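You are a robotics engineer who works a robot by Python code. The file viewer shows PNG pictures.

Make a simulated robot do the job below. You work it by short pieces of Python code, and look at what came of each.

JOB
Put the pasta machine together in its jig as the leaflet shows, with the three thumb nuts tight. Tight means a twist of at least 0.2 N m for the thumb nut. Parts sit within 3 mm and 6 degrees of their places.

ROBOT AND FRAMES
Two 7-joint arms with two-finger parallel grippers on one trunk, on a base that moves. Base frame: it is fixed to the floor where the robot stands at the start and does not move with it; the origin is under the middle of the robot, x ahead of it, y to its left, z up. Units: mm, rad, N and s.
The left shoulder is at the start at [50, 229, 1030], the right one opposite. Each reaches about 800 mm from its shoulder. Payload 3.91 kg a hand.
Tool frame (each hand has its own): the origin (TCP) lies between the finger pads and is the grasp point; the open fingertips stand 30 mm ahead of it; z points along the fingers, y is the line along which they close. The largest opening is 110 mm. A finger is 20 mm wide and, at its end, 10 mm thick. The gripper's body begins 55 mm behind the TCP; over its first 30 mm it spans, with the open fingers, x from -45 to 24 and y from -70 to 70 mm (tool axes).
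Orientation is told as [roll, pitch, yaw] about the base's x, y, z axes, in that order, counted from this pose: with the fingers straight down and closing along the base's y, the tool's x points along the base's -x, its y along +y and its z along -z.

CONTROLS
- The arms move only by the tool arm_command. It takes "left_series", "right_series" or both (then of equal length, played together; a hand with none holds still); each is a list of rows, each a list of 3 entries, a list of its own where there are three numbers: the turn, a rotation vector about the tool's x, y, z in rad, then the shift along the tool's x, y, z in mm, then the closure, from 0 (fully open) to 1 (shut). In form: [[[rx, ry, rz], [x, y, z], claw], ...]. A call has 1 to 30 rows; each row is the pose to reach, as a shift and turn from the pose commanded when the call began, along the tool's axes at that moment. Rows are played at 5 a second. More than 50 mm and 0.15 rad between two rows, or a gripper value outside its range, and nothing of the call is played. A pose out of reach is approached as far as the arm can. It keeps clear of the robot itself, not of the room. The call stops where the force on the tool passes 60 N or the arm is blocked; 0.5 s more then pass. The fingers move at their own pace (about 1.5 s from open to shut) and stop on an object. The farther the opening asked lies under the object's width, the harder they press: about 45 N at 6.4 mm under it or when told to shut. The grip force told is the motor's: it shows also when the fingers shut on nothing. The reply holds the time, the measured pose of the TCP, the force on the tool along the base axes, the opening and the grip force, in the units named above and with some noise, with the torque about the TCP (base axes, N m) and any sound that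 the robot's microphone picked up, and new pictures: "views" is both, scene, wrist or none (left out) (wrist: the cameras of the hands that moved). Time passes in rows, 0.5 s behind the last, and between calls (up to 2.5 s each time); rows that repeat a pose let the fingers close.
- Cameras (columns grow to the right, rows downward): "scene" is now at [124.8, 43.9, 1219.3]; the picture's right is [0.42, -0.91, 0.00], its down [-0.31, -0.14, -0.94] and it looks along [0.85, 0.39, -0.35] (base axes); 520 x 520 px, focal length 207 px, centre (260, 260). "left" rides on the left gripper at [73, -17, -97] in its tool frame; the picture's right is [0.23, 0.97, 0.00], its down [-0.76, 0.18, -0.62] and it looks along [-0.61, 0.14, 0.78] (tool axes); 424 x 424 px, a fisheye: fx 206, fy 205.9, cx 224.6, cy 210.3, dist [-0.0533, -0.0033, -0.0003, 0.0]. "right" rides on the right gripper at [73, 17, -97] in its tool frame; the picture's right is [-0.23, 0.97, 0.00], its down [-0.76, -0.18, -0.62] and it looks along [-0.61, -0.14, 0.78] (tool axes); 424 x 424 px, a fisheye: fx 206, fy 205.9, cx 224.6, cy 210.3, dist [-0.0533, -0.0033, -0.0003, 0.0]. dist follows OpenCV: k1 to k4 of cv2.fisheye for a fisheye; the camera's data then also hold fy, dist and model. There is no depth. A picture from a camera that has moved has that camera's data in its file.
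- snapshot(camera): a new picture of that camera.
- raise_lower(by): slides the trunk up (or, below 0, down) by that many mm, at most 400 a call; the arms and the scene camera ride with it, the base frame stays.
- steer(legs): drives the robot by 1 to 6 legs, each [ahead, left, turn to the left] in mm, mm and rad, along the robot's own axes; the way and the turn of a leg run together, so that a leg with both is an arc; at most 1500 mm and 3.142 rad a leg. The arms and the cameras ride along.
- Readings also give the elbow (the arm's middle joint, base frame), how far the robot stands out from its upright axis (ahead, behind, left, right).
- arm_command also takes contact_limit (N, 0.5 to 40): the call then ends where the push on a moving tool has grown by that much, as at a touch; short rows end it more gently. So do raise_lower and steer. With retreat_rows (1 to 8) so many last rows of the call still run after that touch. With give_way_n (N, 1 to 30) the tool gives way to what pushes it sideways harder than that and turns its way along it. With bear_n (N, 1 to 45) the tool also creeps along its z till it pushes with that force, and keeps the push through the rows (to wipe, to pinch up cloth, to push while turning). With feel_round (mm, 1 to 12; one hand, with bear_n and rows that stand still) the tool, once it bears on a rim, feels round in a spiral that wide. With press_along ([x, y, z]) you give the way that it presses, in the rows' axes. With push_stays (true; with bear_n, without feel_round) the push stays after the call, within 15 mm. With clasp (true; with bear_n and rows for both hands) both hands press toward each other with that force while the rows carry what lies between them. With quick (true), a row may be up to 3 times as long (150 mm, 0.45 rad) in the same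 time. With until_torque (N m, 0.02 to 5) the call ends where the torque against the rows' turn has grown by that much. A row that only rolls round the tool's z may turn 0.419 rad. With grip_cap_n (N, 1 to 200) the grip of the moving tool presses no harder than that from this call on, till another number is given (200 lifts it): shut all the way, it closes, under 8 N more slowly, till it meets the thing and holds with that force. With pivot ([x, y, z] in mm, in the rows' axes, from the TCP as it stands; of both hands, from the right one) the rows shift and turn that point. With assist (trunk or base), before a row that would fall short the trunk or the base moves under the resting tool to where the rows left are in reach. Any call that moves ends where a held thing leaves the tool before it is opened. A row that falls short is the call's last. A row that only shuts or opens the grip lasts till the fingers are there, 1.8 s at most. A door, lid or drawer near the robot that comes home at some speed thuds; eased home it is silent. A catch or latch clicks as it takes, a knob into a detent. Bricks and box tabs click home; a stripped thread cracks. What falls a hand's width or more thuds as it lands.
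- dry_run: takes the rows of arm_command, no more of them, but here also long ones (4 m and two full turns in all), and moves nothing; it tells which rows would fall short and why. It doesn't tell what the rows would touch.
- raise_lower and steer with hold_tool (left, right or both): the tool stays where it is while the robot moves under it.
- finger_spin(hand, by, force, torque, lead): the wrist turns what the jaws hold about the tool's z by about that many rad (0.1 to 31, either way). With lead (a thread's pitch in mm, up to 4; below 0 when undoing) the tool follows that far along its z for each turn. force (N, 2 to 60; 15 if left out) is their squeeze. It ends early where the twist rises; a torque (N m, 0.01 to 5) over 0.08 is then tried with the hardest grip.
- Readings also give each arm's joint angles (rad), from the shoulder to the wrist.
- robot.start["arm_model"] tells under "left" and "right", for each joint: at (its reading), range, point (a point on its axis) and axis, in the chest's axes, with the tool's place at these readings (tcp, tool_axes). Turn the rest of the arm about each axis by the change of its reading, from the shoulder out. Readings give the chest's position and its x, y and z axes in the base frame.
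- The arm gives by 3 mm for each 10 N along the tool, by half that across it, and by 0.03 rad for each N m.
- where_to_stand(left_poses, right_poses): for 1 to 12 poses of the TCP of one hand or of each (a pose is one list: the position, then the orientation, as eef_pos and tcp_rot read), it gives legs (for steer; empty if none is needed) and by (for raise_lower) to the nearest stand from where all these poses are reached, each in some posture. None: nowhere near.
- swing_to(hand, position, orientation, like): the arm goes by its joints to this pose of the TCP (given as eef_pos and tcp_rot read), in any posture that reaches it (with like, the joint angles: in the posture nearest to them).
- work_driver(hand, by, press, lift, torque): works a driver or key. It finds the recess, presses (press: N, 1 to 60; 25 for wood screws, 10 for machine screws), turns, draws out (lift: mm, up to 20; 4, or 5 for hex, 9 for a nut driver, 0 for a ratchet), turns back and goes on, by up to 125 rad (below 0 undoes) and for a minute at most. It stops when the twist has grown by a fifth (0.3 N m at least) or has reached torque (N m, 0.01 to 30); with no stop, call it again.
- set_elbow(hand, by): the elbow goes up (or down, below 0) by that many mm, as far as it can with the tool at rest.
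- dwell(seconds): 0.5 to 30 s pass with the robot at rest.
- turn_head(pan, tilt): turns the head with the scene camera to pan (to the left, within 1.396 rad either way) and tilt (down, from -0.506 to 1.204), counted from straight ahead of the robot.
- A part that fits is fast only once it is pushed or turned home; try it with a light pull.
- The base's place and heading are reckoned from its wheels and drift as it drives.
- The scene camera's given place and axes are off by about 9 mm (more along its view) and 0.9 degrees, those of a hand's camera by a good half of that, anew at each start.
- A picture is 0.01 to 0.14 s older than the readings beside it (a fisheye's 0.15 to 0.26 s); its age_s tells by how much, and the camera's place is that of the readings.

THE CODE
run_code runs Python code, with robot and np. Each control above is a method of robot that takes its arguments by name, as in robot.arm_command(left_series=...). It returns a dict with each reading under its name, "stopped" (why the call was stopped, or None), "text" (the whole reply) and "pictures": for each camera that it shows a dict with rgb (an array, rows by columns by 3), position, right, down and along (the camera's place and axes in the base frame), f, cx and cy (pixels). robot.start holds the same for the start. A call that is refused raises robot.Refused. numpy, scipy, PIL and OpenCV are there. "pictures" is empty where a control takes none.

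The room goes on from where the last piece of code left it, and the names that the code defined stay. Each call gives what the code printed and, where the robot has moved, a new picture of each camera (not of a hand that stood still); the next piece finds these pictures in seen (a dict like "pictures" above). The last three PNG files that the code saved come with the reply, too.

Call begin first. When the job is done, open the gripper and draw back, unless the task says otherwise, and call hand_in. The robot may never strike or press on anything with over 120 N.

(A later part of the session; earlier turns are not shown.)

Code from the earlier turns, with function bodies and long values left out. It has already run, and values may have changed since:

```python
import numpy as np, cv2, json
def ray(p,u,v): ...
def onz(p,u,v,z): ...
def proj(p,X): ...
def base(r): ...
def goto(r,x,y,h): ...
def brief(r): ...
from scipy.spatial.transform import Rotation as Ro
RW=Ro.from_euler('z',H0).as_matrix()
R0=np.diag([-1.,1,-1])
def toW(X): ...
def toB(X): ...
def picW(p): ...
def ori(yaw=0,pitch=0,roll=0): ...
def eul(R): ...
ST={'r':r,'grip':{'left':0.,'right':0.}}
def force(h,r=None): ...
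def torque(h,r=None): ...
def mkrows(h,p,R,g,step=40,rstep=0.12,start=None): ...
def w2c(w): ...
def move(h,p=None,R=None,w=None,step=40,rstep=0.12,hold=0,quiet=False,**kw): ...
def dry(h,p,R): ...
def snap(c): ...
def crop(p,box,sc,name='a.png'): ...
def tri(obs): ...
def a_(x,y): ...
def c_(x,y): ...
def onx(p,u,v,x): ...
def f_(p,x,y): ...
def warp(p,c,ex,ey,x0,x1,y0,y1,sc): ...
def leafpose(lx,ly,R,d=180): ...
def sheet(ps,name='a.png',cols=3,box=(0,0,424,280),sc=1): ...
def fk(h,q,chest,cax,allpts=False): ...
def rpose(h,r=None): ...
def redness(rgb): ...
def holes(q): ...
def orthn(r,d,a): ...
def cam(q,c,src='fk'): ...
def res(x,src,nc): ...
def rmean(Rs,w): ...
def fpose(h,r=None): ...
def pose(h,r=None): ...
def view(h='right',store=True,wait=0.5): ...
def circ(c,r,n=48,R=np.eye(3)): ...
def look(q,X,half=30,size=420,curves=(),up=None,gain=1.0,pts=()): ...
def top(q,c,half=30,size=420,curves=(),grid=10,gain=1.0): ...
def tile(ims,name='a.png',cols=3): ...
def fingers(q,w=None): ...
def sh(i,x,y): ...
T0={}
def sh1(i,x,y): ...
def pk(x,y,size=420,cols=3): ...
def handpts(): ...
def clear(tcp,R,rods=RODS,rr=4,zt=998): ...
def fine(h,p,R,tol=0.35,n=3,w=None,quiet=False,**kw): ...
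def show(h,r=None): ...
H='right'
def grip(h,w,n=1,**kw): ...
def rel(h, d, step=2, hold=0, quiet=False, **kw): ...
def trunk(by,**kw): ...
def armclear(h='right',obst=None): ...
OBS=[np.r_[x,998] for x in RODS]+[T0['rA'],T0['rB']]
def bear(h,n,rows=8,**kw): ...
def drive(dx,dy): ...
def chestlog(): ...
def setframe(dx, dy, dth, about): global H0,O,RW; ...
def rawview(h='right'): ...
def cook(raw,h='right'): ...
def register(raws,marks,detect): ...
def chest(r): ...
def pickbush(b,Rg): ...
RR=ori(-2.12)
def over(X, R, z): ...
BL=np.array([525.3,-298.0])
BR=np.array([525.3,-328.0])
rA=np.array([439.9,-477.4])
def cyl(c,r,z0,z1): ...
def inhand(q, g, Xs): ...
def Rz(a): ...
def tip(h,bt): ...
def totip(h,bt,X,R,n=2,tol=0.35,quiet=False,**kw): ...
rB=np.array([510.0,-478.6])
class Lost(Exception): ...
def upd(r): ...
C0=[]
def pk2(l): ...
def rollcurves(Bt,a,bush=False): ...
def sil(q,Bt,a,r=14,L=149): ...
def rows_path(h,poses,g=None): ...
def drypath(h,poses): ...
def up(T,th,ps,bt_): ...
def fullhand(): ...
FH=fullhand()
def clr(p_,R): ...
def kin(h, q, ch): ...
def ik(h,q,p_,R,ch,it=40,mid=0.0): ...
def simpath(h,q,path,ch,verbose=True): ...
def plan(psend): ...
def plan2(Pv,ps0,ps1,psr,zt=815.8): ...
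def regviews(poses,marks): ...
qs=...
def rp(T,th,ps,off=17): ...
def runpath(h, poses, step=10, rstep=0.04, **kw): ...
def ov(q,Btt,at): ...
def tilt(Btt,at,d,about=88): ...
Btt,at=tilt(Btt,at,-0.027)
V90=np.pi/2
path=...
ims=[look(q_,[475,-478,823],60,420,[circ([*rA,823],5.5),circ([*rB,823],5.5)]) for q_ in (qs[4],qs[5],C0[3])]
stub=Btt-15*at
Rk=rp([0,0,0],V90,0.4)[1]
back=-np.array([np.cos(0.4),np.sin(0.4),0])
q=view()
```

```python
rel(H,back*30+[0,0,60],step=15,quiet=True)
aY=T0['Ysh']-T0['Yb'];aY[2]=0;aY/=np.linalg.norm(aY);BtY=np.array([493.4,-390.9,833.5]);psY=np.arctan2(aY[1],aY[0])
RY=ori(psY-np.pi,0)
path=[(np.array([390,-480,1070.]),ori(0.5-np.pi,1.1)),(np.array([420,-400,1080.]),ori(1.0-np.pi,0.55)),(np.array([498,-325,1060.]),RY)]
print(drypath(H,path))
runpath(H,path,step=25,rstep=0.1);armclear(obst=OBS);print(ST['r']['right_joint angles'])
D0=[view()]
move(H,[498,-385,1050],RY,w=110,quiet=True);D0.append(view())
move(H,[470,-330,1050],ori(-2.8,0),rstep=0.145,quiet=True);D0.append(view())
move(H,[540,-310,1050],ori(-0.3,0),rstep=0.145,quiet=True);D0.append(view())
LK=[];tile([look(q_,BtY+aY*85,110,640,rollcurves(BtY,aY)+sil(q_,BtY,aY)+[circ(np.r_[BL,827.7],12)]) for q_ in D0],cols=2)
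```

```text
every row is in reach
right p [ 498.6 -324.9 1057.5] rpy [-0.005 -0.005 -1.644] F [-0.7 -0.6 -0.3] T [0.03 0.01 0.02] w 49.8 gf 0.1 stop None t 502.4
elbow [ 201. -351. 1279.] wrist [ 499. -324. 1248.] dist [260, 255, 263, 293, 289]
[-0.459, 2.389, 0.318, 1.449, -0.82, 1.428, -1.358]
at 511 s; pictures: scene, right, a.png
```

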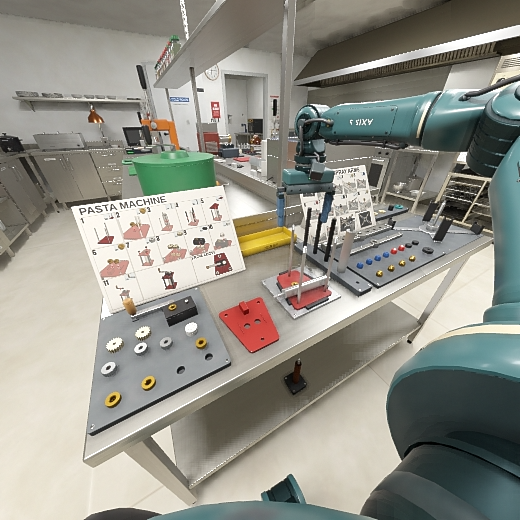

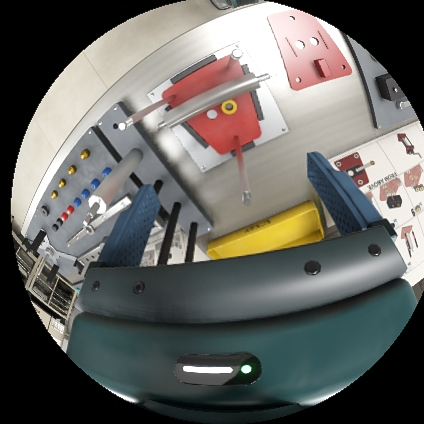

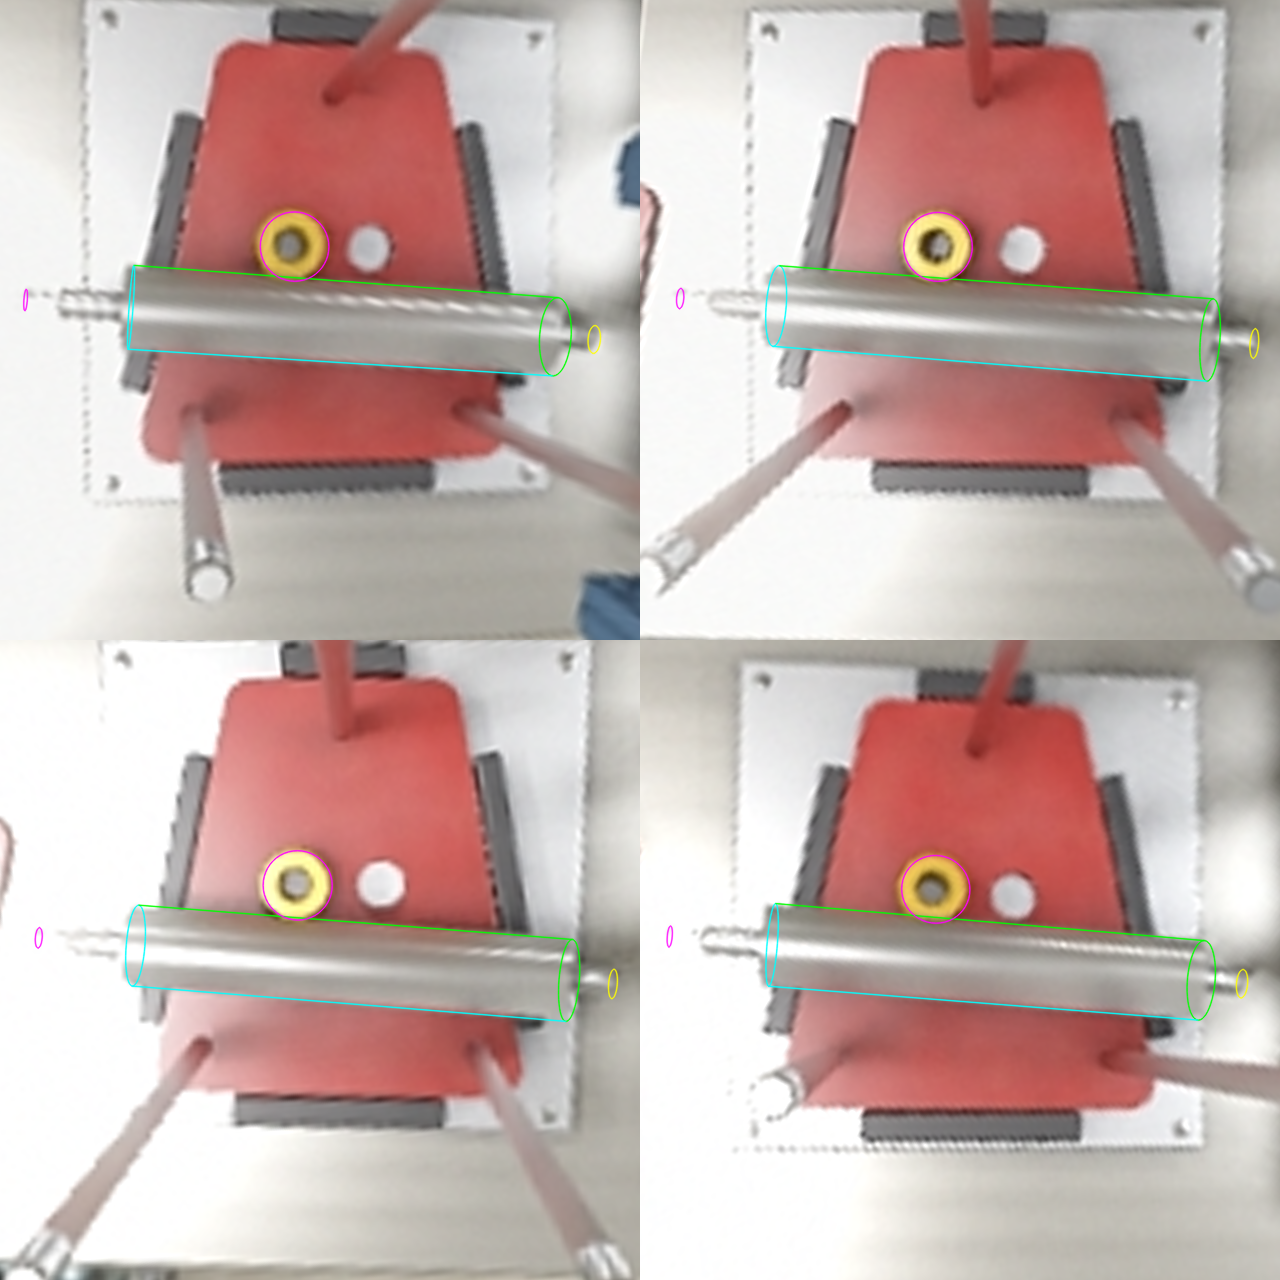

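```python
BtY=np.array([493.4,-390.7,832.3]);G=BtY+aY*66;pY=G-RY@[0,0,19.5]
print(G,pY,clr(pY,RY))
for dy in (-4,-2,0,2,4): print(dy,clr(pY+aY*dy,RY))
LE=0;at=np.array([1.,0,0]);Btt=np.array([-66,0,19.5])
def pathY():
    return [(pY+[0,0,200],RY),(pY,RY),(pY+[0,0,110],RY),(pY+[10,100,110],RY),(pY+[0,220,100],RY),rp([450,-170,890],0.5,1.35,15),rp([430,-140,865],1.05,1.15,15),rp([410,-130,860],V90,0.95,15),rp([405,-220,855],V90,0.8,15),rp([405,-340,855],V90,0.6,15),rp([415,-440,850],V90,0.45,15),rp([*rA,850],V90,0.4,15),rp([*rA,806],V90,0.4,15)]
print(drypath(H,pathY()));print([clr(*x) for x in pathY()]);print(ST['r']['right_joint angles'])
```

```text
[ 498.41551283 -324.89084691  832.3       ] [ 498.41551283 -324.89084691  851.8       ] (array([31.,  9., 17.]), 822)
-4 (array([33.,  7., 17.]), 822)
-2 (array([33.,  9., 17.]), 822)
0 (array([31.,  9., 17.]), 822)
2 (array([29.,  9., 17.]), 822)
4 (array([27.,  9., 17.]), 822)
every row is in reach
[(array([99., 99., 99.]), 1022), (array([31.,  9., 17.]), 822), (array([47., 26., 46.]), 932), (array([ 28., 127.,  82.]), 932), (array([130., 231., 176.]), 922), (array([ 70., 171., 148.]), 915), (array([ 28.,  99., 146.]), 921), (array([ 60., 124., 183.]), 895), (array([ 38.,  81., 162.]), 890), (array([ 79.,  30., 151.]), 890), (array([152.,  66., 189.]), 885), (array([181.,  83., 190.]), 885), (array([181.,  83., 190.]), 841)]
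[-0.735, 2.327, 0.705, 1.295, -1.005, 1.555, -2.62]
at 511 s; pictures: scene
```

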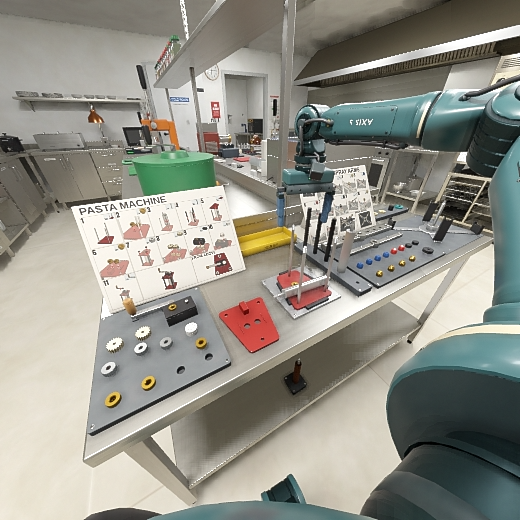

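```python
def swing(h,p_,R,like):
    r=upd(robot.swing_to(hand=h,position=toB(p_).tolist(),orientation=Ro.from_matrix(RW@R@R0.T).as_euler('xyz').tolist(),like=[float(x) for x in like]));show(h);print(r[h+'_joint angles']);return r
move(H,[380,-330,1200],RY,w=38,rstep=0.145)
qn=np.array(ST['r']['right_joint angles']);print(qn)
ql,e,pt=ik(H,[2.3,0.9,-2.1,1.6,-1.0,1.7,-0.6],np.array([380,-330,1200.]),RY,toW(ST['r']['chest position']));print(ql,e,pt[3])
swing(H,np.array([380,-330,1200.]),RY,ql)
```

```text
right p [ 380.2 -328.2 1198.3] rpy [ 0.007  0.002 -1.649] F [ 0.1  0.4 -1.3] T [-0.01 -0.   -0.02] w 38.3 gf 0.0 stop None t 513.8
[ 0.01   2.281  0.356  1.545 -0.831  1.859 -1.281]
[ 2.91646821  1.0658675  -2.3316824   1.53325057 -1.0265713   2.00713    -1.12428665] 25.642771806310158 [ 133.28842608 -407.45079286 1236.93132525]
right p [ 380.6 -329.8 1198.7] rpy [-0.003 -0.002 -1.647] F [0.  0.4 0.7] T [-0.01 -0.02  0.02] w 38.3 gf 0.0 stop None t 514.8
[0.056, 2.435, 0.154, 1.532, -0.7, 1.759, -1.408]
at 515 s; pictures: scene, right
```

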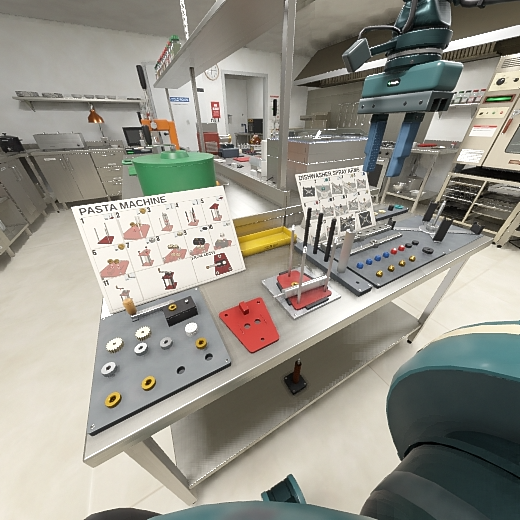

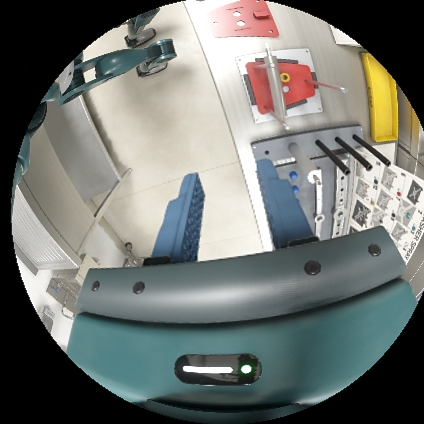

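```python
pt_=np.array([340,-200,1110.])
ql,e,pt=ik(H,[2.3,0.8,-2.0,1.8,-1.0,1.7,-0.3],pt_,RY,toW(ST['r']['chest position']));print(ql,e,pt[3])
move(H,[330,-230,1150],RY)
qn=np.array(ST['r']['right_joint angles'])
for t in np.linspace(0,1,7):
    a,A,_,P_=kin(H,qn+(ql-qn)*t,toW(ST['r']['chest position']));X=a+FH@A.T;print(a.round(),A[:,2].round(2),P_[3].round(),X[:,2].min().round(),X[:,0].max().round())
```

```text
[ 2.56717557  1.16920324 -1.90238074  2.09106342 -0.93901834  1.89367957 -0.53199456] 0.019531745741944752 [ 166.3207762  -421.24536684 1193.56695801]
right p [ 328.1 -229.9 1149.9] rpy [ 0.003 -0.003 -1.648] F [ 0.9 -0.1 -0.4] T [-0.05 -0.03  0.01] w 38.3 gf 0.1 stop None t 516.1
[ 329. -228. 1151.] [ 0. -0. -1.] [  61. -359. 1301.] 1120.0 388.0
[ 299. -287. 1139.] [ 0.09  0.19 -0.98] [   7. -403. 1232.] 1107.0 357.0
[ 292. -302. 1108.] [ 0.12  0.38 -0.92] [   4. -434. 1155.] 1076.0 349.0
[ 307. -281. 1084.] [ 0.07  0.48 -0.87] [  43. -450. 1102.] 1051.0 366.0
[ 326. -242. 1079.] [-0.01  0.46 -0.89] [ 103. -453. 1091.] 1046.0 388.0
[ 337. -209. 1089.] [-0.04  0.28 -0.96] [ 152. -443. 1127.] 1055.0 401.0
[ 339. -200. 1109.] [ 0.  0. -1.] [ 165. -421. 1192.] 1079.0 398.0
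at 516 s; pictures: scene, right
```

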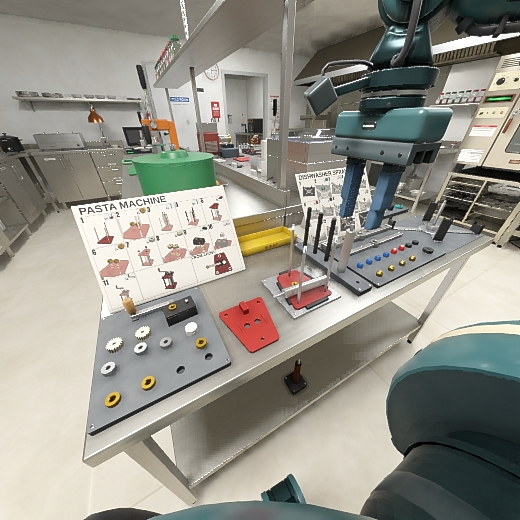

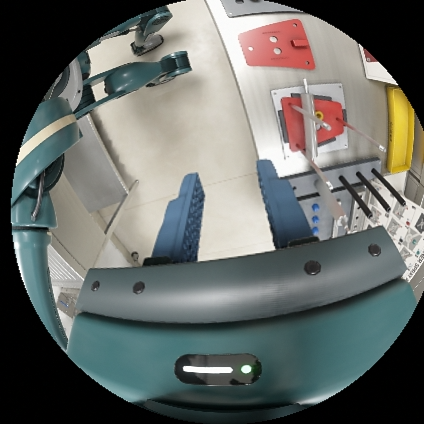

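```python
swing(H,pt_,RY,ql)
trunk(40)
fine(H,pY+[0,0,200],RY,w=38);armclear(obst=OBS)
print(drypath(H,pathY()));print(ST['r']['right_joint angles'])
simpath(H,ST['r']['right_joint angles'],pathY(),toW(ST['r']['chest position']))
```

```text
right p [ 341.4 -199.9 1108.4] rpy [-0.     0.002 -1.645] F [ 0.6 -0.4 -1.3] T [-0.03  0.03 -0.01] w 38.3 gf 0.0 stop None t 521.1
[2.543, 1.162, -1.881, 2.082, -0.944, 1.894, -0.538]
trunk 40.0 [1118.9, 25.6, 1118.6] 1120.3157894736844 None
right p [ 499.  -325.1 1051.7] rpy [-0.002 -0.006 -1.645] F [-0.6  0.3 -0.7] T [-0.02 -0.01  0.01] w 38.3 gf 0.0 stop None t 526.7
elbow [ 214. -412. 1205.] wrist [ 499. -324. 1242.] dist [250, 239, 258, 262, 277]
every row is in reach
[2.185, 1.103, -2.032, 1.524, -1.316, 1.684, -1.131]
[ 498. -325. 1052.] [ 2.19  1.12 -2.03  1.53 -1.32  1.68 -1.13] 0.0 el [ 214. -414. 1203.]
[ 498. -325.  852.] [ 1.82  1.12 -2.17  1.57 -1.46  1.2  -1.1 ] 0.0 el [ 232. -415. 1149.]
[ 498. -325.  962.] [ 2.05  1.16 -2.1   1.6  -1.39  1.47 -1.11] 0.0 el [ 214. -420. 1177.]
[ 508. -225.  962.] [ 2.01  0.97 -2.07  1.7  -1.34  1.41 -0.85] 0.0 el [ 260. -389. 1194.]
[ 498. -105.  952.] [ 1.96  0.72 -2.03  1.78 -1.32  1.33 -0.54] 0.0 el [ 315. -333. 1208.]
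[ 464. -110.  946.] [ 1.87  1.1  -1.96  2.   -1.23  0.97 -0.59] 0.0 el [ 236. -411. 1160.]
[ 440. -119.  945.] [ 1.61  1.44 -1.91  2.15 -0.84  0.47 -1.06] 0.0 el [ 143. -448. 1118.]
[ 399. -146.  941.] [ 1.24  1.59 -1.97  2.19  0.72  0.61 -2.82] 0.1 el [  93. -453. 1111.]
[ 391. -234.  936.] [ 1.23  1.77 -1.98  2.09  0.66  0.75 -2.72] 0.0 el [  43. -450. 1129.]
[ 389. -351.  936.] [ 1.22  1.87 -1.98  1.87  0.67  0.9  -2.61] 0.0 el [  12. -444. 1140.]
[ 397. -448.  931.] [ 1.23  1.83 -2.    1.59  0.73  1.01 -2.51] 0.0 el [  23. -447. 1135.]
[ 422. -485.  931.] [ 1.24  1.75 -1.99  1.43  0.77  1.03 -2.46] 0.0 el [  46. -451. 1127.]
[ 422. -485.  887.] [ 1.22  1.63 -2.14  1.33  0.91  1.14 -2.57] 0.0 el [  79. -453. 1113.]
at 527 s; pictures: scene, right, left
```

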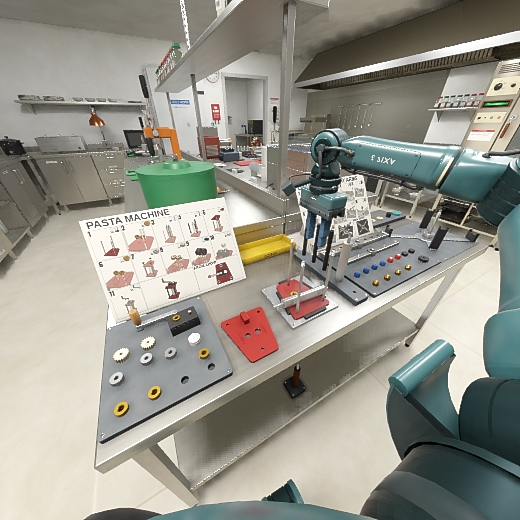

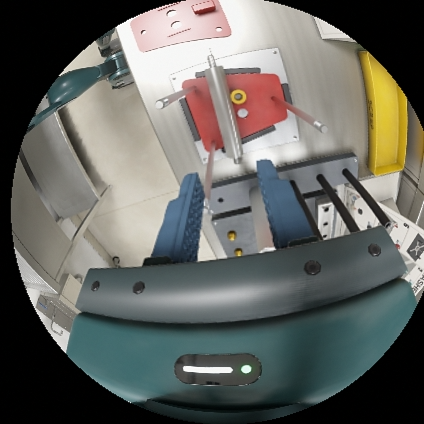

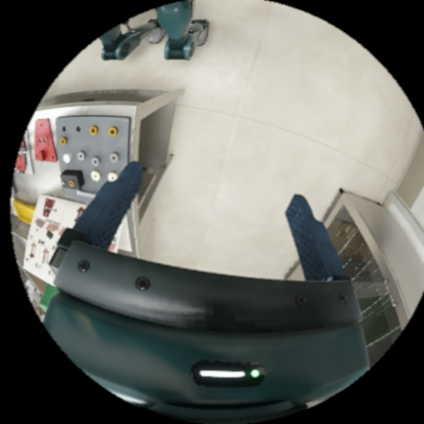

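```python
for ln in (0,0.1,0.15,0.2,0.25):
    R_=ori(psY-np.pi,-ln);p_=BtY+aY*65-R_@[0,0,20];print(ln,clr(p_,R_),clr(p_+[0,0,50],R_))
RY=ori(psY-np.pi,-0.15);pY=BtY+aY*65-RY@[0,0,20]
fine(H,pY+[0,0,190],RY,quiet=True)
for dz in (110,50,22):
    r=fine(H,pY+[0,0,dz],RY,step=5,contact_limit=3,n=1);armclear(obst=OBS)
    if r['stopped']:break
q=view();LK=[]
tile([look(q,BtY+aY*100,70,700,rollcurves(BtY,aY)+sil(q,BtY,aY)+[circ(np.r_[BL,827.7],12)])])
```

```text
0 (array([32.,  9., 17.]), 822) (array([32.,  9., 17.]), 872)
0.1 (array([18.,  9., 17.]), 821) (array([20.,  9., 17.]), 871)
0.15 (array([12., 10., 17.]), 821) (array([14., 10., 17.]), 871)
0.2 (array([ 7., 12., 17.]), 821) (array([ 9., 12., 17.]), 871)
0.25 (array([ 3., 14., 17.]), 820) (array([ 3., 14., 17.]), 870)
right p [ 499.2 -322.2  962.4] rpy [-0.002 -0.151 -1.647] F [0.9 0.1 0.1] T [ 0.04 -0.02  0.  ] w 38.3 gf 0.0 stop None t 533.5
elbow [ 226. -410. 1186.] wrist [ 501. -293. 1151.] dist [160, 167, 173, 220, 232]
right p [ 498.4 -322.8  902.1] rpy [ 0.005 -0.149 -1.648] F [-0.   0.3  0.9] T [ 0.04 -0.03 -0.01] w 38.3 gf 0.1 stop None t 537.2
elbow [ 232. -411. 1166.] wrist [ 499. -294. 1091.] dist [104, 116, 124, 187, 200]
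right p [ 498.9 -322.7  874.1] rpy [ 0.001 -0.157 -1.649] F [ 0.3  0.  -0.1] T [-0.04 -0.01  0.02] w 38.3 gf 0.0 stop None t 539.4
elbow [ 240. -408. 1158.] wrist [ 500. -293. 1063.] dist [80, 95, 104, 176, 190]
at 540 s; pictures: scene, right, a.png
```

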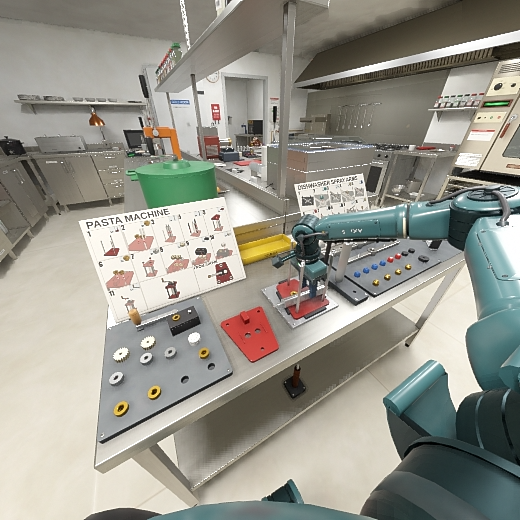

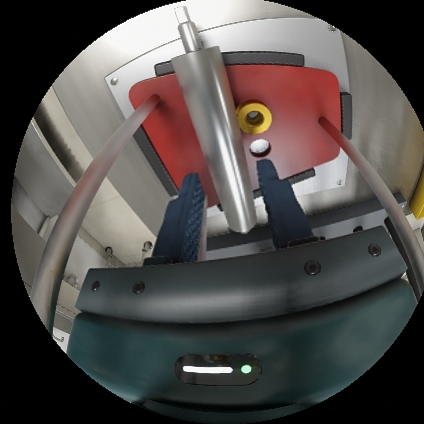

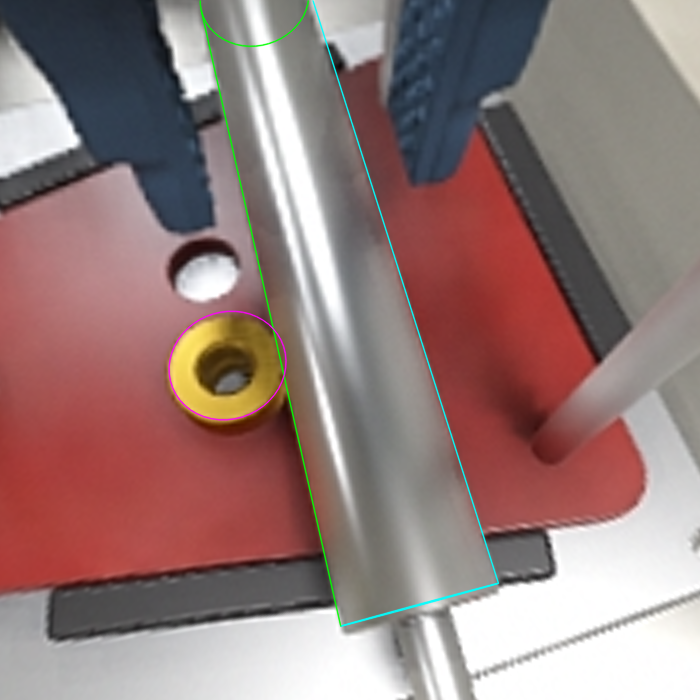

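```python
r=fine(H,pY+[-0.3,0,0],RY,step=1.5,contact_limit=3,n=1);armclear(obst=OBS)
assert not r['stopped']
grip(H,0,3)
gY=pose(H)
rel(H,[-1,0,8],step=1.5,contact_limit=10)
rel(H,[0,0,25],step=4,contact_limit=6)
at=gY[1].T@aY;Btt=gY[1].T@(BtY+aY*0.7-gY[0]);print(at,Btt);at[1]=0;Btt[1]=0;at/=np.linalg.norm(at);LE=np.arctan2(-at[2],at[0])
q=view();LK=[]
tile([look(q,q['tcp']+q['R']@(Btt+at*110),80,700,ov(q,Btt,at))])
```

```text
right p [ 497.7 -321.9  853. ] rpy [ 0.003 -0.151 -1.638] F [-0.2  0.5  0.4] T [ 0.04 -0.    0.02] w 38.3 gf 0.0 stop None t 544.0
elbow [ 243. -408. 1150.] wrist [ 498. -293. 1042.] dist [63, 79, 94, 167, 184]
right p [ 497.6 -323.   852.9] rpy [ 0.003 -0.151 -1.638] F [ 1.  -0.3 -0.1] T [ 0.01 -0.06 -0.01] w 26.7 gf 44.3 stop None t 545.0
right p [ 496.4 -322.3  859.6] rpy [ 0.002 -0.151 -1.638] F [ 0.3 -0.6 -3.2] T [-0.    0.03  0.05] w 26.7 gf 45.1 stop None t 546.9
right p [ 497.3 -322.3  884.8] rpy [ 0.002 -0.152 -1.638] F [ 0.3  0.3 -2.9] T [-0.07  0.03 -0.03] w 26.7 gf 45.1 stop None t 548.7
[ 0.98860011  0.00948511 -0.15026593] [-63.30709695   0.25479764  30.49217736]
at 549 s; pictures: scene, right, a.png
```

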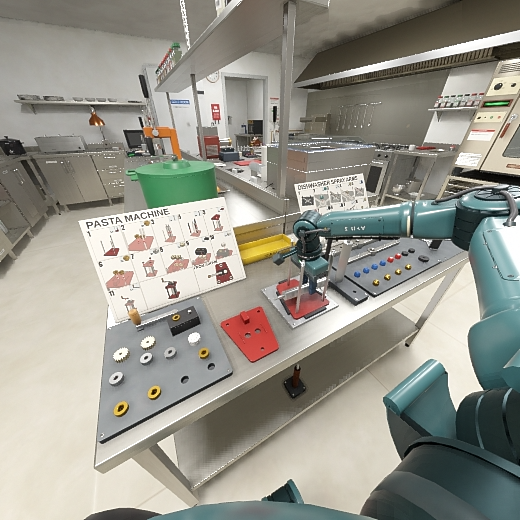

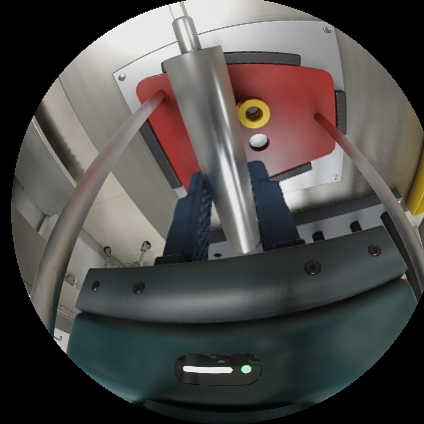

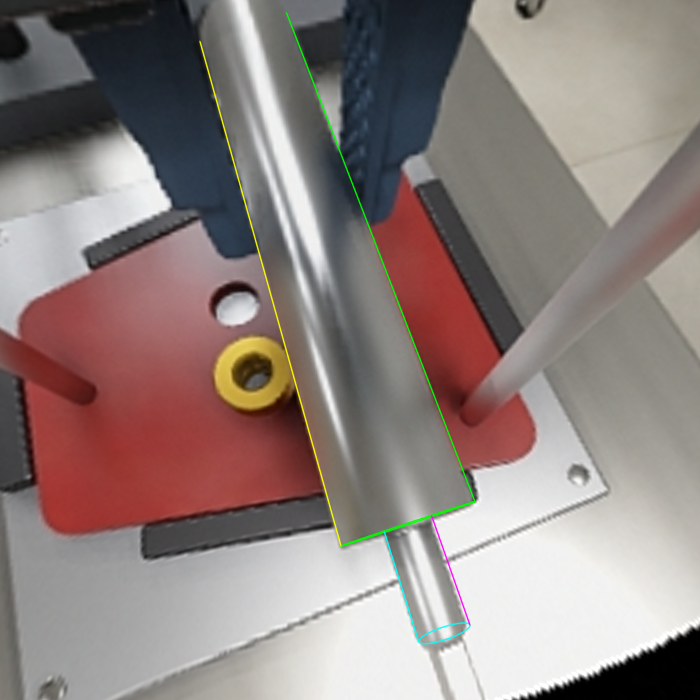

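```python
p0_=pose(H)[0]
r=runpath(H,[(np.array([498,-322,975.]),RY),(np.array([515,-250,975.]),RY),(np.array([510,-100,965.]),RY)],step=7,contact_limit=5)
assert not r['stopped']
trunk(-50)
pathY2=[rp([460,-160,885],0.5,1.35,15),rp([435,-135,865],1.05,1.15,15),rp([412,-125,860],V90,0.95,15),rp([405,-220,855],V90,0.8,15),rp([405,-340,855],V90,0.6,15),rp([415,-440,850],V90,0.45,15),rp([*rA,850],V90,0.4,15)]
print(drypath(H,pathY2+[rp([*rA,806],V90,0.4,15)]));print([clr(*x) for x in pathY2])
simpath(H,ST['r']['right_joint angles'],pathY2,toW(ST['r']['chest position']));show(H)
```

```text
right p [510.1 -99.8 966.8] rpy [-0.006 -0.148 -1.646] F [ 0.4  0.2 -1.5] T [-0.   -0.02 -0.02] w 26.7 gf 44.7 stop None t 562.7
trunk -50.0 [1118.8, 26.2, 1070.2] 1070.3157894736844 None
every row is in reach
[(array([ 88., 189., 167.]), 911), (array([ 35., 136., 146.]), 920), (array([ 61., 125., 183.]), 905), (array([ 38.,  81., 162.]), 900), (array([ 79.,  30., 151.]), 900), (array([152.,  66., 189.]), 895), (array([181.,  83., 190.]), 895)]
[474. -99. 943.] [ 1.93  0.98 -1.85  1.94 -1.23  1.21 -0.46] 0.0 el [ 263. -391. 1132.]
[ 444. -114.  947.] [ 1.78  1.4  -1.81  2.19 -1.11  0.71 -0.59] 0.0 el [ 156. -446. 1080.]
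[ 400. -142.  942.] [ 1.81  1.77 -2.19  2.35 -0.06  0.32 -1.89] 0.0 el [  46. -451. 1049.]
[ 391. -235.  937.] [ 1.73  2.   -2.08  2.23 -0.16  0.51 -1.8 ] 0.0 el [ -24. -433. 1043.]
[ 388. -352.  937.] [ 1.72  2.11 -2.    2.   -0.14  0.66 -1.76] 0.0 el [ -56. -418. 1040.]
[ 396. -449.  932.] [ 1.77  2.07 -2.01  1.73 -0.1   0.75 -1.77] 0.0 el [ -43. -424. 1036.]
[ 421. -485.  932.] [ 1.82  1.98 -2.04  1.57 -0.06  0.76 -1.77] 0.0 el [ -16. -435. 1036.]
right p [ 510.1 -100.3  916.3] rpy [-0.005 -0.149 -1.645] F [ 0.6  0.1 -3.4] T [-0.04  0.03  0.01] w 26.7 gf 45.1 stop None t 564.0
at 564 s; pictures: scene, right, left
```

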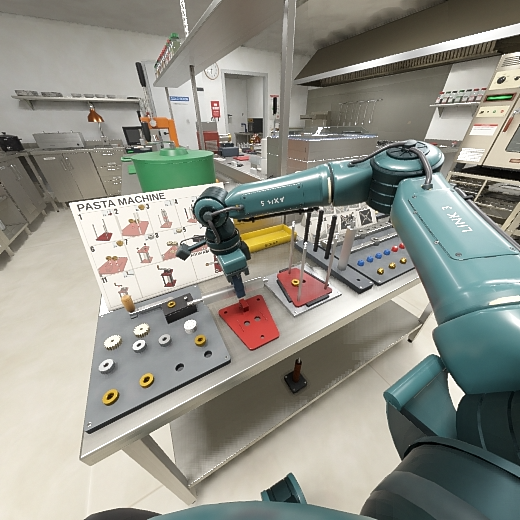

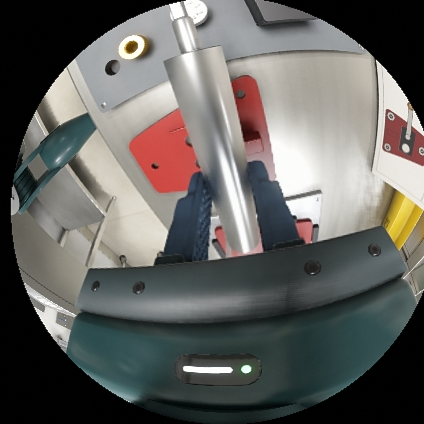

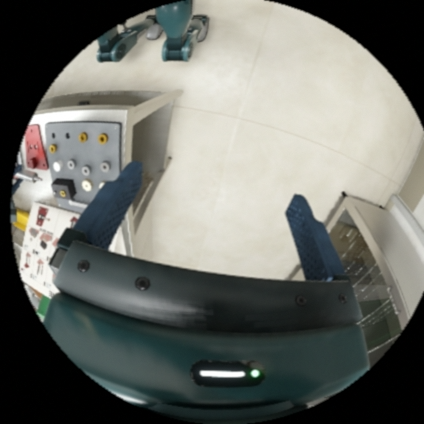

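```python
r=runpath(H,pathY2[:3],step=8,rstep=0.05,contact_limit=6);armclear(obst=OBS)
assert not r['stopped']
r=runpath(H,pathY2[3:],step=9,rstep=0.05,contact_limit=6);armclear(obst=OBS)
q2=view();LK=[]
tile([look(q_,q_['tcp']+q_['R']@(Btt+at*110),90,640,ov(q_,Btt,at),up=q_['R'][:,0]) for q_ in (q,q2)])
```

```text
right p [ 401.3 -141.4  941.4] rpy [-0.002  1.419 -2.193] F [ 0.  -0.8 -3.1] T [-0.06  0.05 -0.01] w 26.7 gf 45.5 stop None t 571.9
elbow [  47. -451. 1050.] wrist [ 291. -294.  971.] dist [179, 188, 290, 239, 288]
right p [ 420.  -486.2  931.6] rpy [-0.006  1.419 -2.754] F [ 0.3 -1.  -3.7] T [-0.01  0.06 -0.03] w 26.7 gf 44.9 stop None t 586.9
elbow [ -17. -435. 1037.] wrist [ 246. -558.  961.] dist [370, 296, 415, 216, 278]
at 587 s; pictures: scene, right, a.png
```

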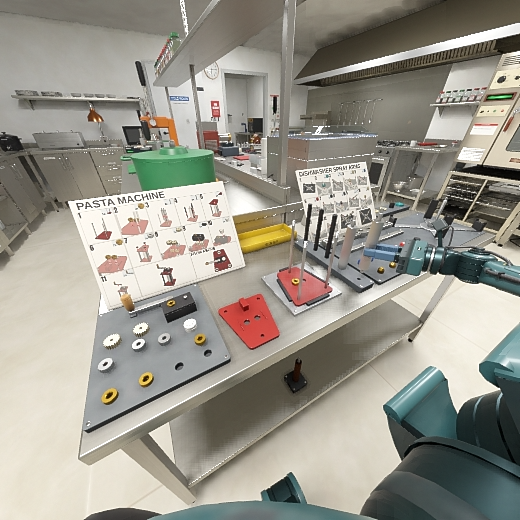

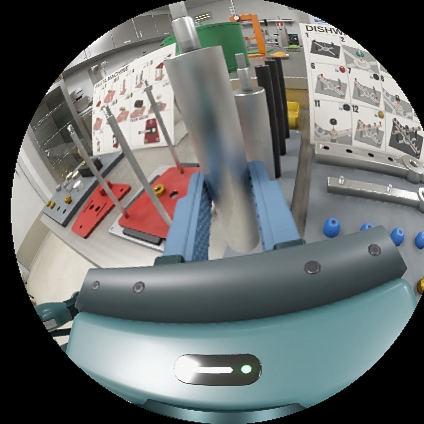

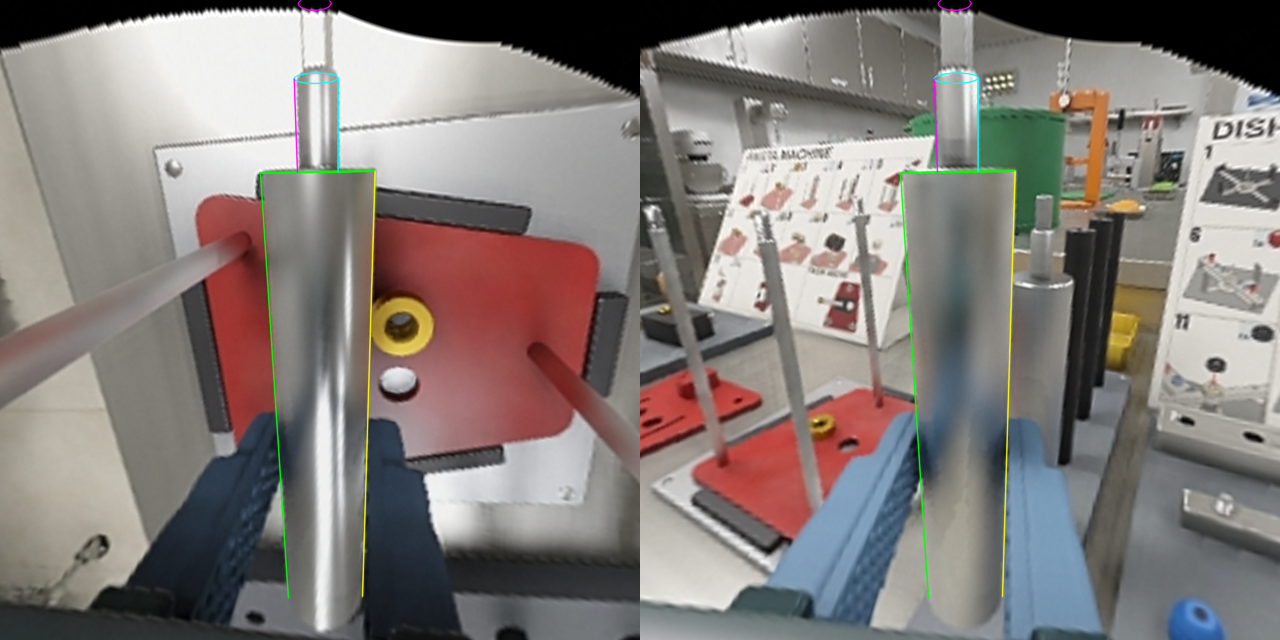

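```python
stub=Btt-15*at
Rk=rp([0,0,0],V90,0.4)[1]
totip(H,stub,[440.2,-477.3,828],Rk,step=4,contact_limit=4)
r=rel(H,[0,0,-23.5],step=0.8,contact_limit=4);print(tip(H,stub))
```

```text
right p [ 420.8 -485.1  910.4] rpy [ 0.045  1.418 -2.703] F [-0.1 -0.1 -4. ] T [-0.03  0.09  0.  ] w 26.7 gf 44.8 stop None t 590.3
   tip [ 439.9  -477.72  828.14]
right p [ 421.6 -485.9  887.6] rpy [ 0.036  1.421 -2.713] F [0.9 0.5 0. ] T [0.03 0.02 0.01] w 26.7 gf 44.5 stop stopped in row 30 (right hand): the force on the tool changed by as much as was asked; the commanded pose now lies on the row's line, as far along as the tool got t 597.2
    ["stopped in row 30 (right hand): the force on the tool changed by as much as was asked; the commanded pose now lies on the row's line, as far along as the tool got"]
[ 440.9304629  -478.33994325  805.47627138]
at 597 s; pictures: scene, right
```

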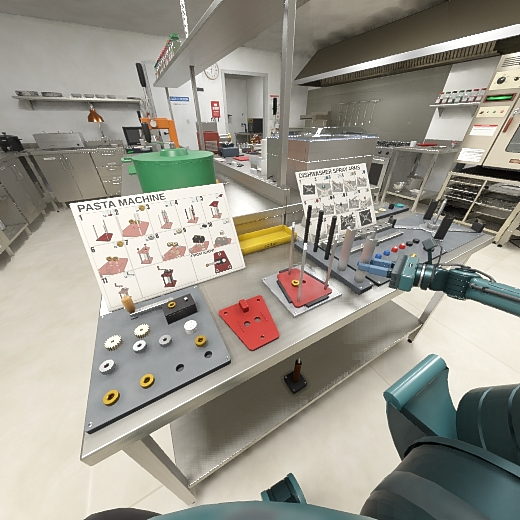

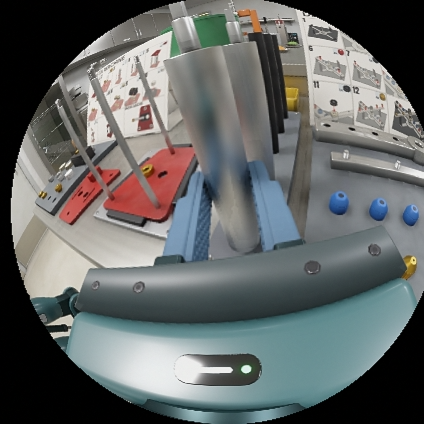

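```python
grip(H,50,3)
rel(H,back*60,step=6,contact_limit=4)
path=[(np.array([350,-450,935.]),ori(0.5-np.pi,1.42)),(np.array([365,-330,940.]),ori(0.65-np.pi,1.42)),(np.array([380,-200,950.]),ori(0.85-np.pi,1.42)),(np.array([400,-120,950.]),ori(1.0-np.pi,1.35)),(np.array([440,-80,950.]),ori(1.2-np.pi,0.85)),(np.array([466,-20,930.]),ori(-1.571,0))]
print(drypath(H,path),[clr(*x) for x in path])
r=runpath(H,path,step=20,rstep=0.1);armclear(obst=OBS);print(ST['r']['right_joint angles'])
upd(robot.turn_head(pan=-0.2,tilt=0.7))
E0=[view()]
move(H,[480,13,915],ori(-0.4),w=60,rstep=0.145,quiet=True);E0.append(view())
fine(H,[466.5,13.3,880],ori(-1.571),w=42,rstep=0.145,quiet=True);E0.append(view())
b=np.array([466.5,13.3,832.8]);LK=[]
tile([look(q_,b,25,420,[circ(b,12)],gain=1.2) for q_ in E0])
```

```text
right p [ 421.6 -485.9  887.6] rpy [ 0.036  1.421 -2.713] F [ 0.6 -0.2 -0.2] T [-0.01 -0.02 -0.01] w 49.9 gf 0.0 stop None t 598.4
right p [ 365.5 -509.5  888. ] rpy [ 0.039  1.42  -2.711] F [0.1 0.  0.1] T [ 0.04 -0.   -0.02] w 49.9 gf 0.1 stop None t 601.2
every row is in reach [(array([175., 108., 232.]), 898), (array([ 86.,  59., 168.]), 903), (array([ 68., 109., 186.]), 913), (array([ 70., 137., 193.]), 917), (array([ 72., 172., 169.]), 923), (array([192., 293., 261.]), 900)]
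right p [465.6 -18.5 930.1] rpy [ 0.003  0.003 -1.568] F [ 0.8 -1.   0.7] T [-0.02 -0.01  0.02] w 49.9 gf 0.0 stop None t 609.7
elbow [ 347. -295. 1140.] wrist [ 464.  -19. 1121.] dist [167, 197, 260, 249, 281]
[1.819, 0.569, -1.731, 1.833, -1.377, 1.489, -0.34]
at 618 s; pictures: scene, right, a.png
```

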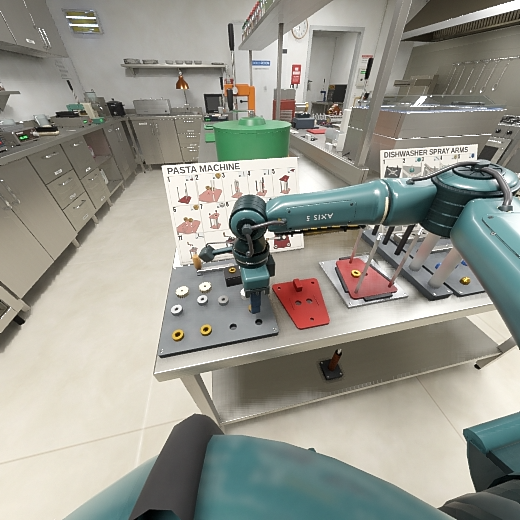

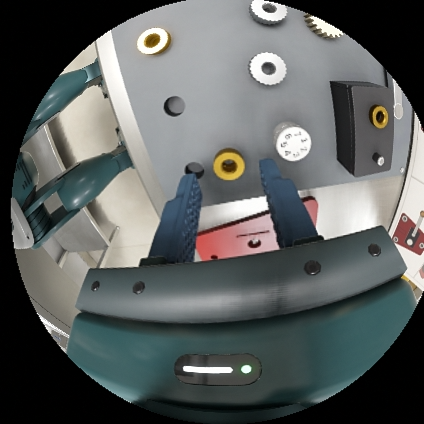

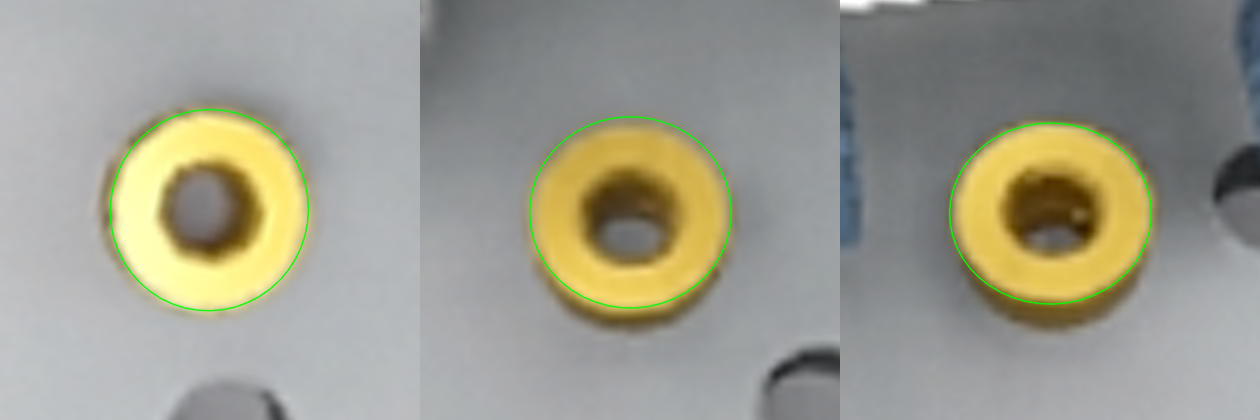

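```python
b=np.array([466.3,13.4]);Rg=ori(-1.571)
fine(H,[*b,853.8],Rg,step=3,contact_limit=3)
grip(H,0,3,grip_cap_n=35)
rel(H,[0,0,40],step=6)
q=view();c=q['tcp']+q['R']@[0,0,21.4];LK=[];im=look(q,c,35,600,[circ(c,12,R=q['R']),circ(c+q['R']@[0,0,9.5],12,R=q['R'])],gain=1.3)
trunk(50)
r=runpath(H,[(np.array([500,-100,970.]),ori(-1.8)),(np.array([525,-200,970.]),RR),(np.array([525,-327.5,970.]),RR)],step=15,rstep=0.08,contact_limit=5);armclear(obst=OBS)
fine(H,[525,-327.5,940],RR,step=5,contact_limit=4);armclear(obst=OBS)
q=view()
tile([im,look(q,np.r_[525,-313,820],35,600,[circ(np.r_[BL,827.3],12),circ(np.r_[BR,818.3],8.3)])])
```

```text
right p [467.2  13.4 853.9] rpy [ 0.003 -0.001 -1.573] F [ 0.1  0.8 -0.3] T [ 0.02 -0.    0.04] w 41.9 gf 0.0 stop None t 622.2
right p [467.   13.7 854.2] rpy [ 0.002  0.    -1.574] F [-0.2  0.   0.4] T [0.02 0.03 0.01] w 22.6 gf 30.7 stop None t 623.8
right p [467.9  13.  894.6] rpy [ 0.003  0.    -1.574] F [ 0.1 -0.4  0.5] T [ 0.02  0.01 -0.02] w 22.6 gf 30.8 stop None t 625.5
trunk 50.0 [1118.0, 25.4, 1126.6] 1120.3157894736844 None
right p [ 526.3 -328.8  970.1] rpy [-0.007 -0.002 -2.115] F [ 0.2 -0.4  0.2] T [-0.03 -0.02  0.02] w 22.6 gf 30.5 stop None t 641.7
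elbow [ 238. -410. 1159.] wrist [ 527. -329. 1160.] dist [181, 163, 171, 199, 210]
right p [ 525.5 -326.8  939.6] rpy [ 0.004  0.001 -2.123] F [ 0.7 -0.2 -0.5] T [-0.02  0.02  0.01] w 22.6 gf 30.7 stop None t 645.3
elbow [ 236. -412. 1150.] wrist [ 524. -327. 1130.] dist [155, 137, 144, 183, 192]
at 646 s; pictures: scene, right, left, a.png
```

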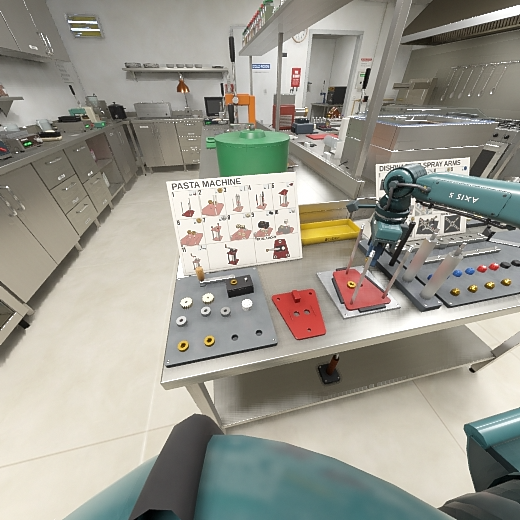

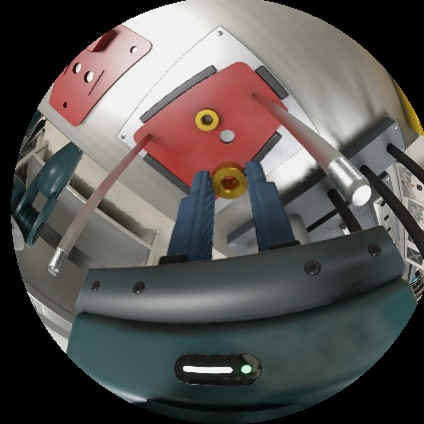

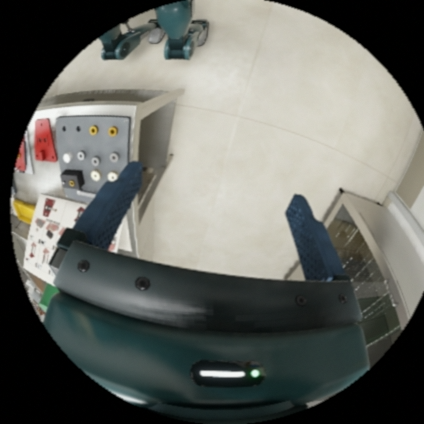

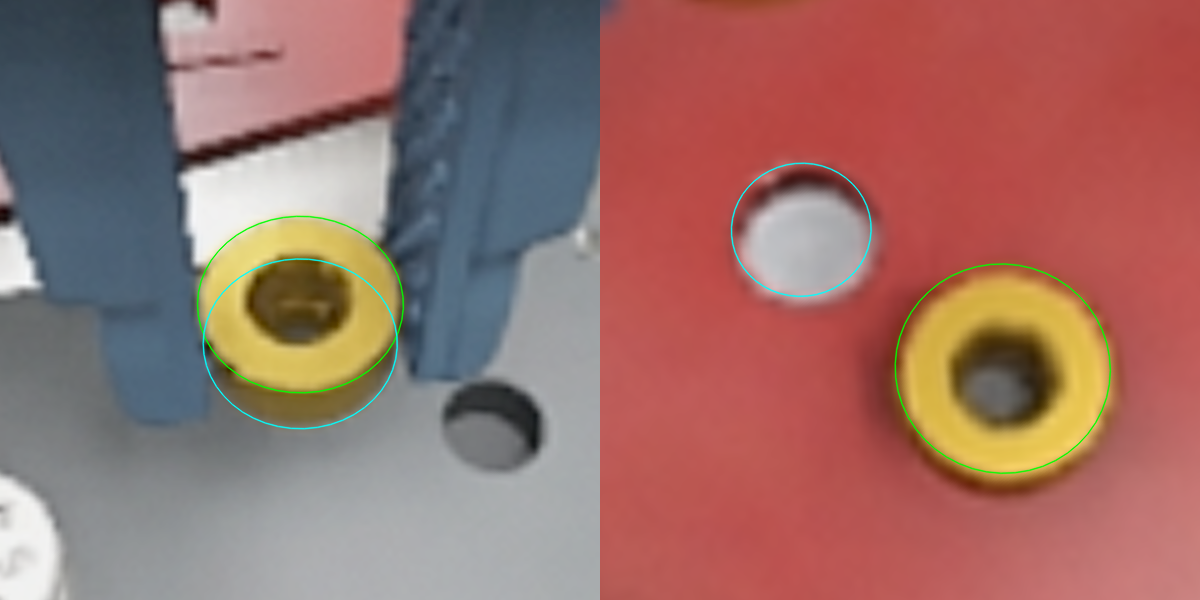

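```python
BR=np.array([525.4,-327.0]);BL=np.array([525.4,-297.0])
r=move(H,[*BR,880],RR,step=5,contact_limit=4);armclear(obst=OBS);assert not r['stopped']
r=fine(H,[*BR,860],RR,step=4,contact_limit=4);armclear(obst=OBS);assert not r['stopped']
r=rel(H,[0,0,-14],step=0.7,contact_limit=4)
bear(H,7,5)
```

```text
right p [ 524.3 -326.7  881.1] rpy [ 0.003  0.001 -2.122] F [0.7 0.1 0.5] T [0.01 0.   0.01] w 22.6 gf 30.5 stop None t 648.7
elbow [ 241. -410. 1135.] wrist [ 523. -326. 1072.] dist [112, 88, 94, 154, 162]
right p [ 525.3 -327.9  860.2] rpy [ 0.006  0.005 -2.119] F [ 0.5  0.2 -0.8] T [ 0.    0.   -0.03] w 22.6 gf 30.1 stop None t 652.0
elbow [ 244. -409. 1128.] wrist [ 523. -328. 1051.] dist [100, 70, 78, 145, 153]
right p [ 525.3 -327.9  854.5] rpy [ 0.005  0.005 -2.119] F [ 0.3 -0.8 -1. ] T [-0.03  0.01 -0.01] w 22.6 gf 30.4 stop stopped in row 12 (right hand): the force on the tool changed by as much as was asked; the commanded pose now lies on the row's line, as far along as the tool got t 655.0
    ["stopped in row 12 (right hand): the force on the tool changed by as much as was asked; the commanded pose now lies on the row's line, as far along as the tool got"]
right p [ 525.8 -327.6  848.3] rpy [ 0.008  0.004 -2.119] F [-1.7 -0.7  6.7] T [-0.07  0.   -0.03] w 22.6 gf 29.9 stop None t 656.1
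at 656 s; pictures: scene, right
```

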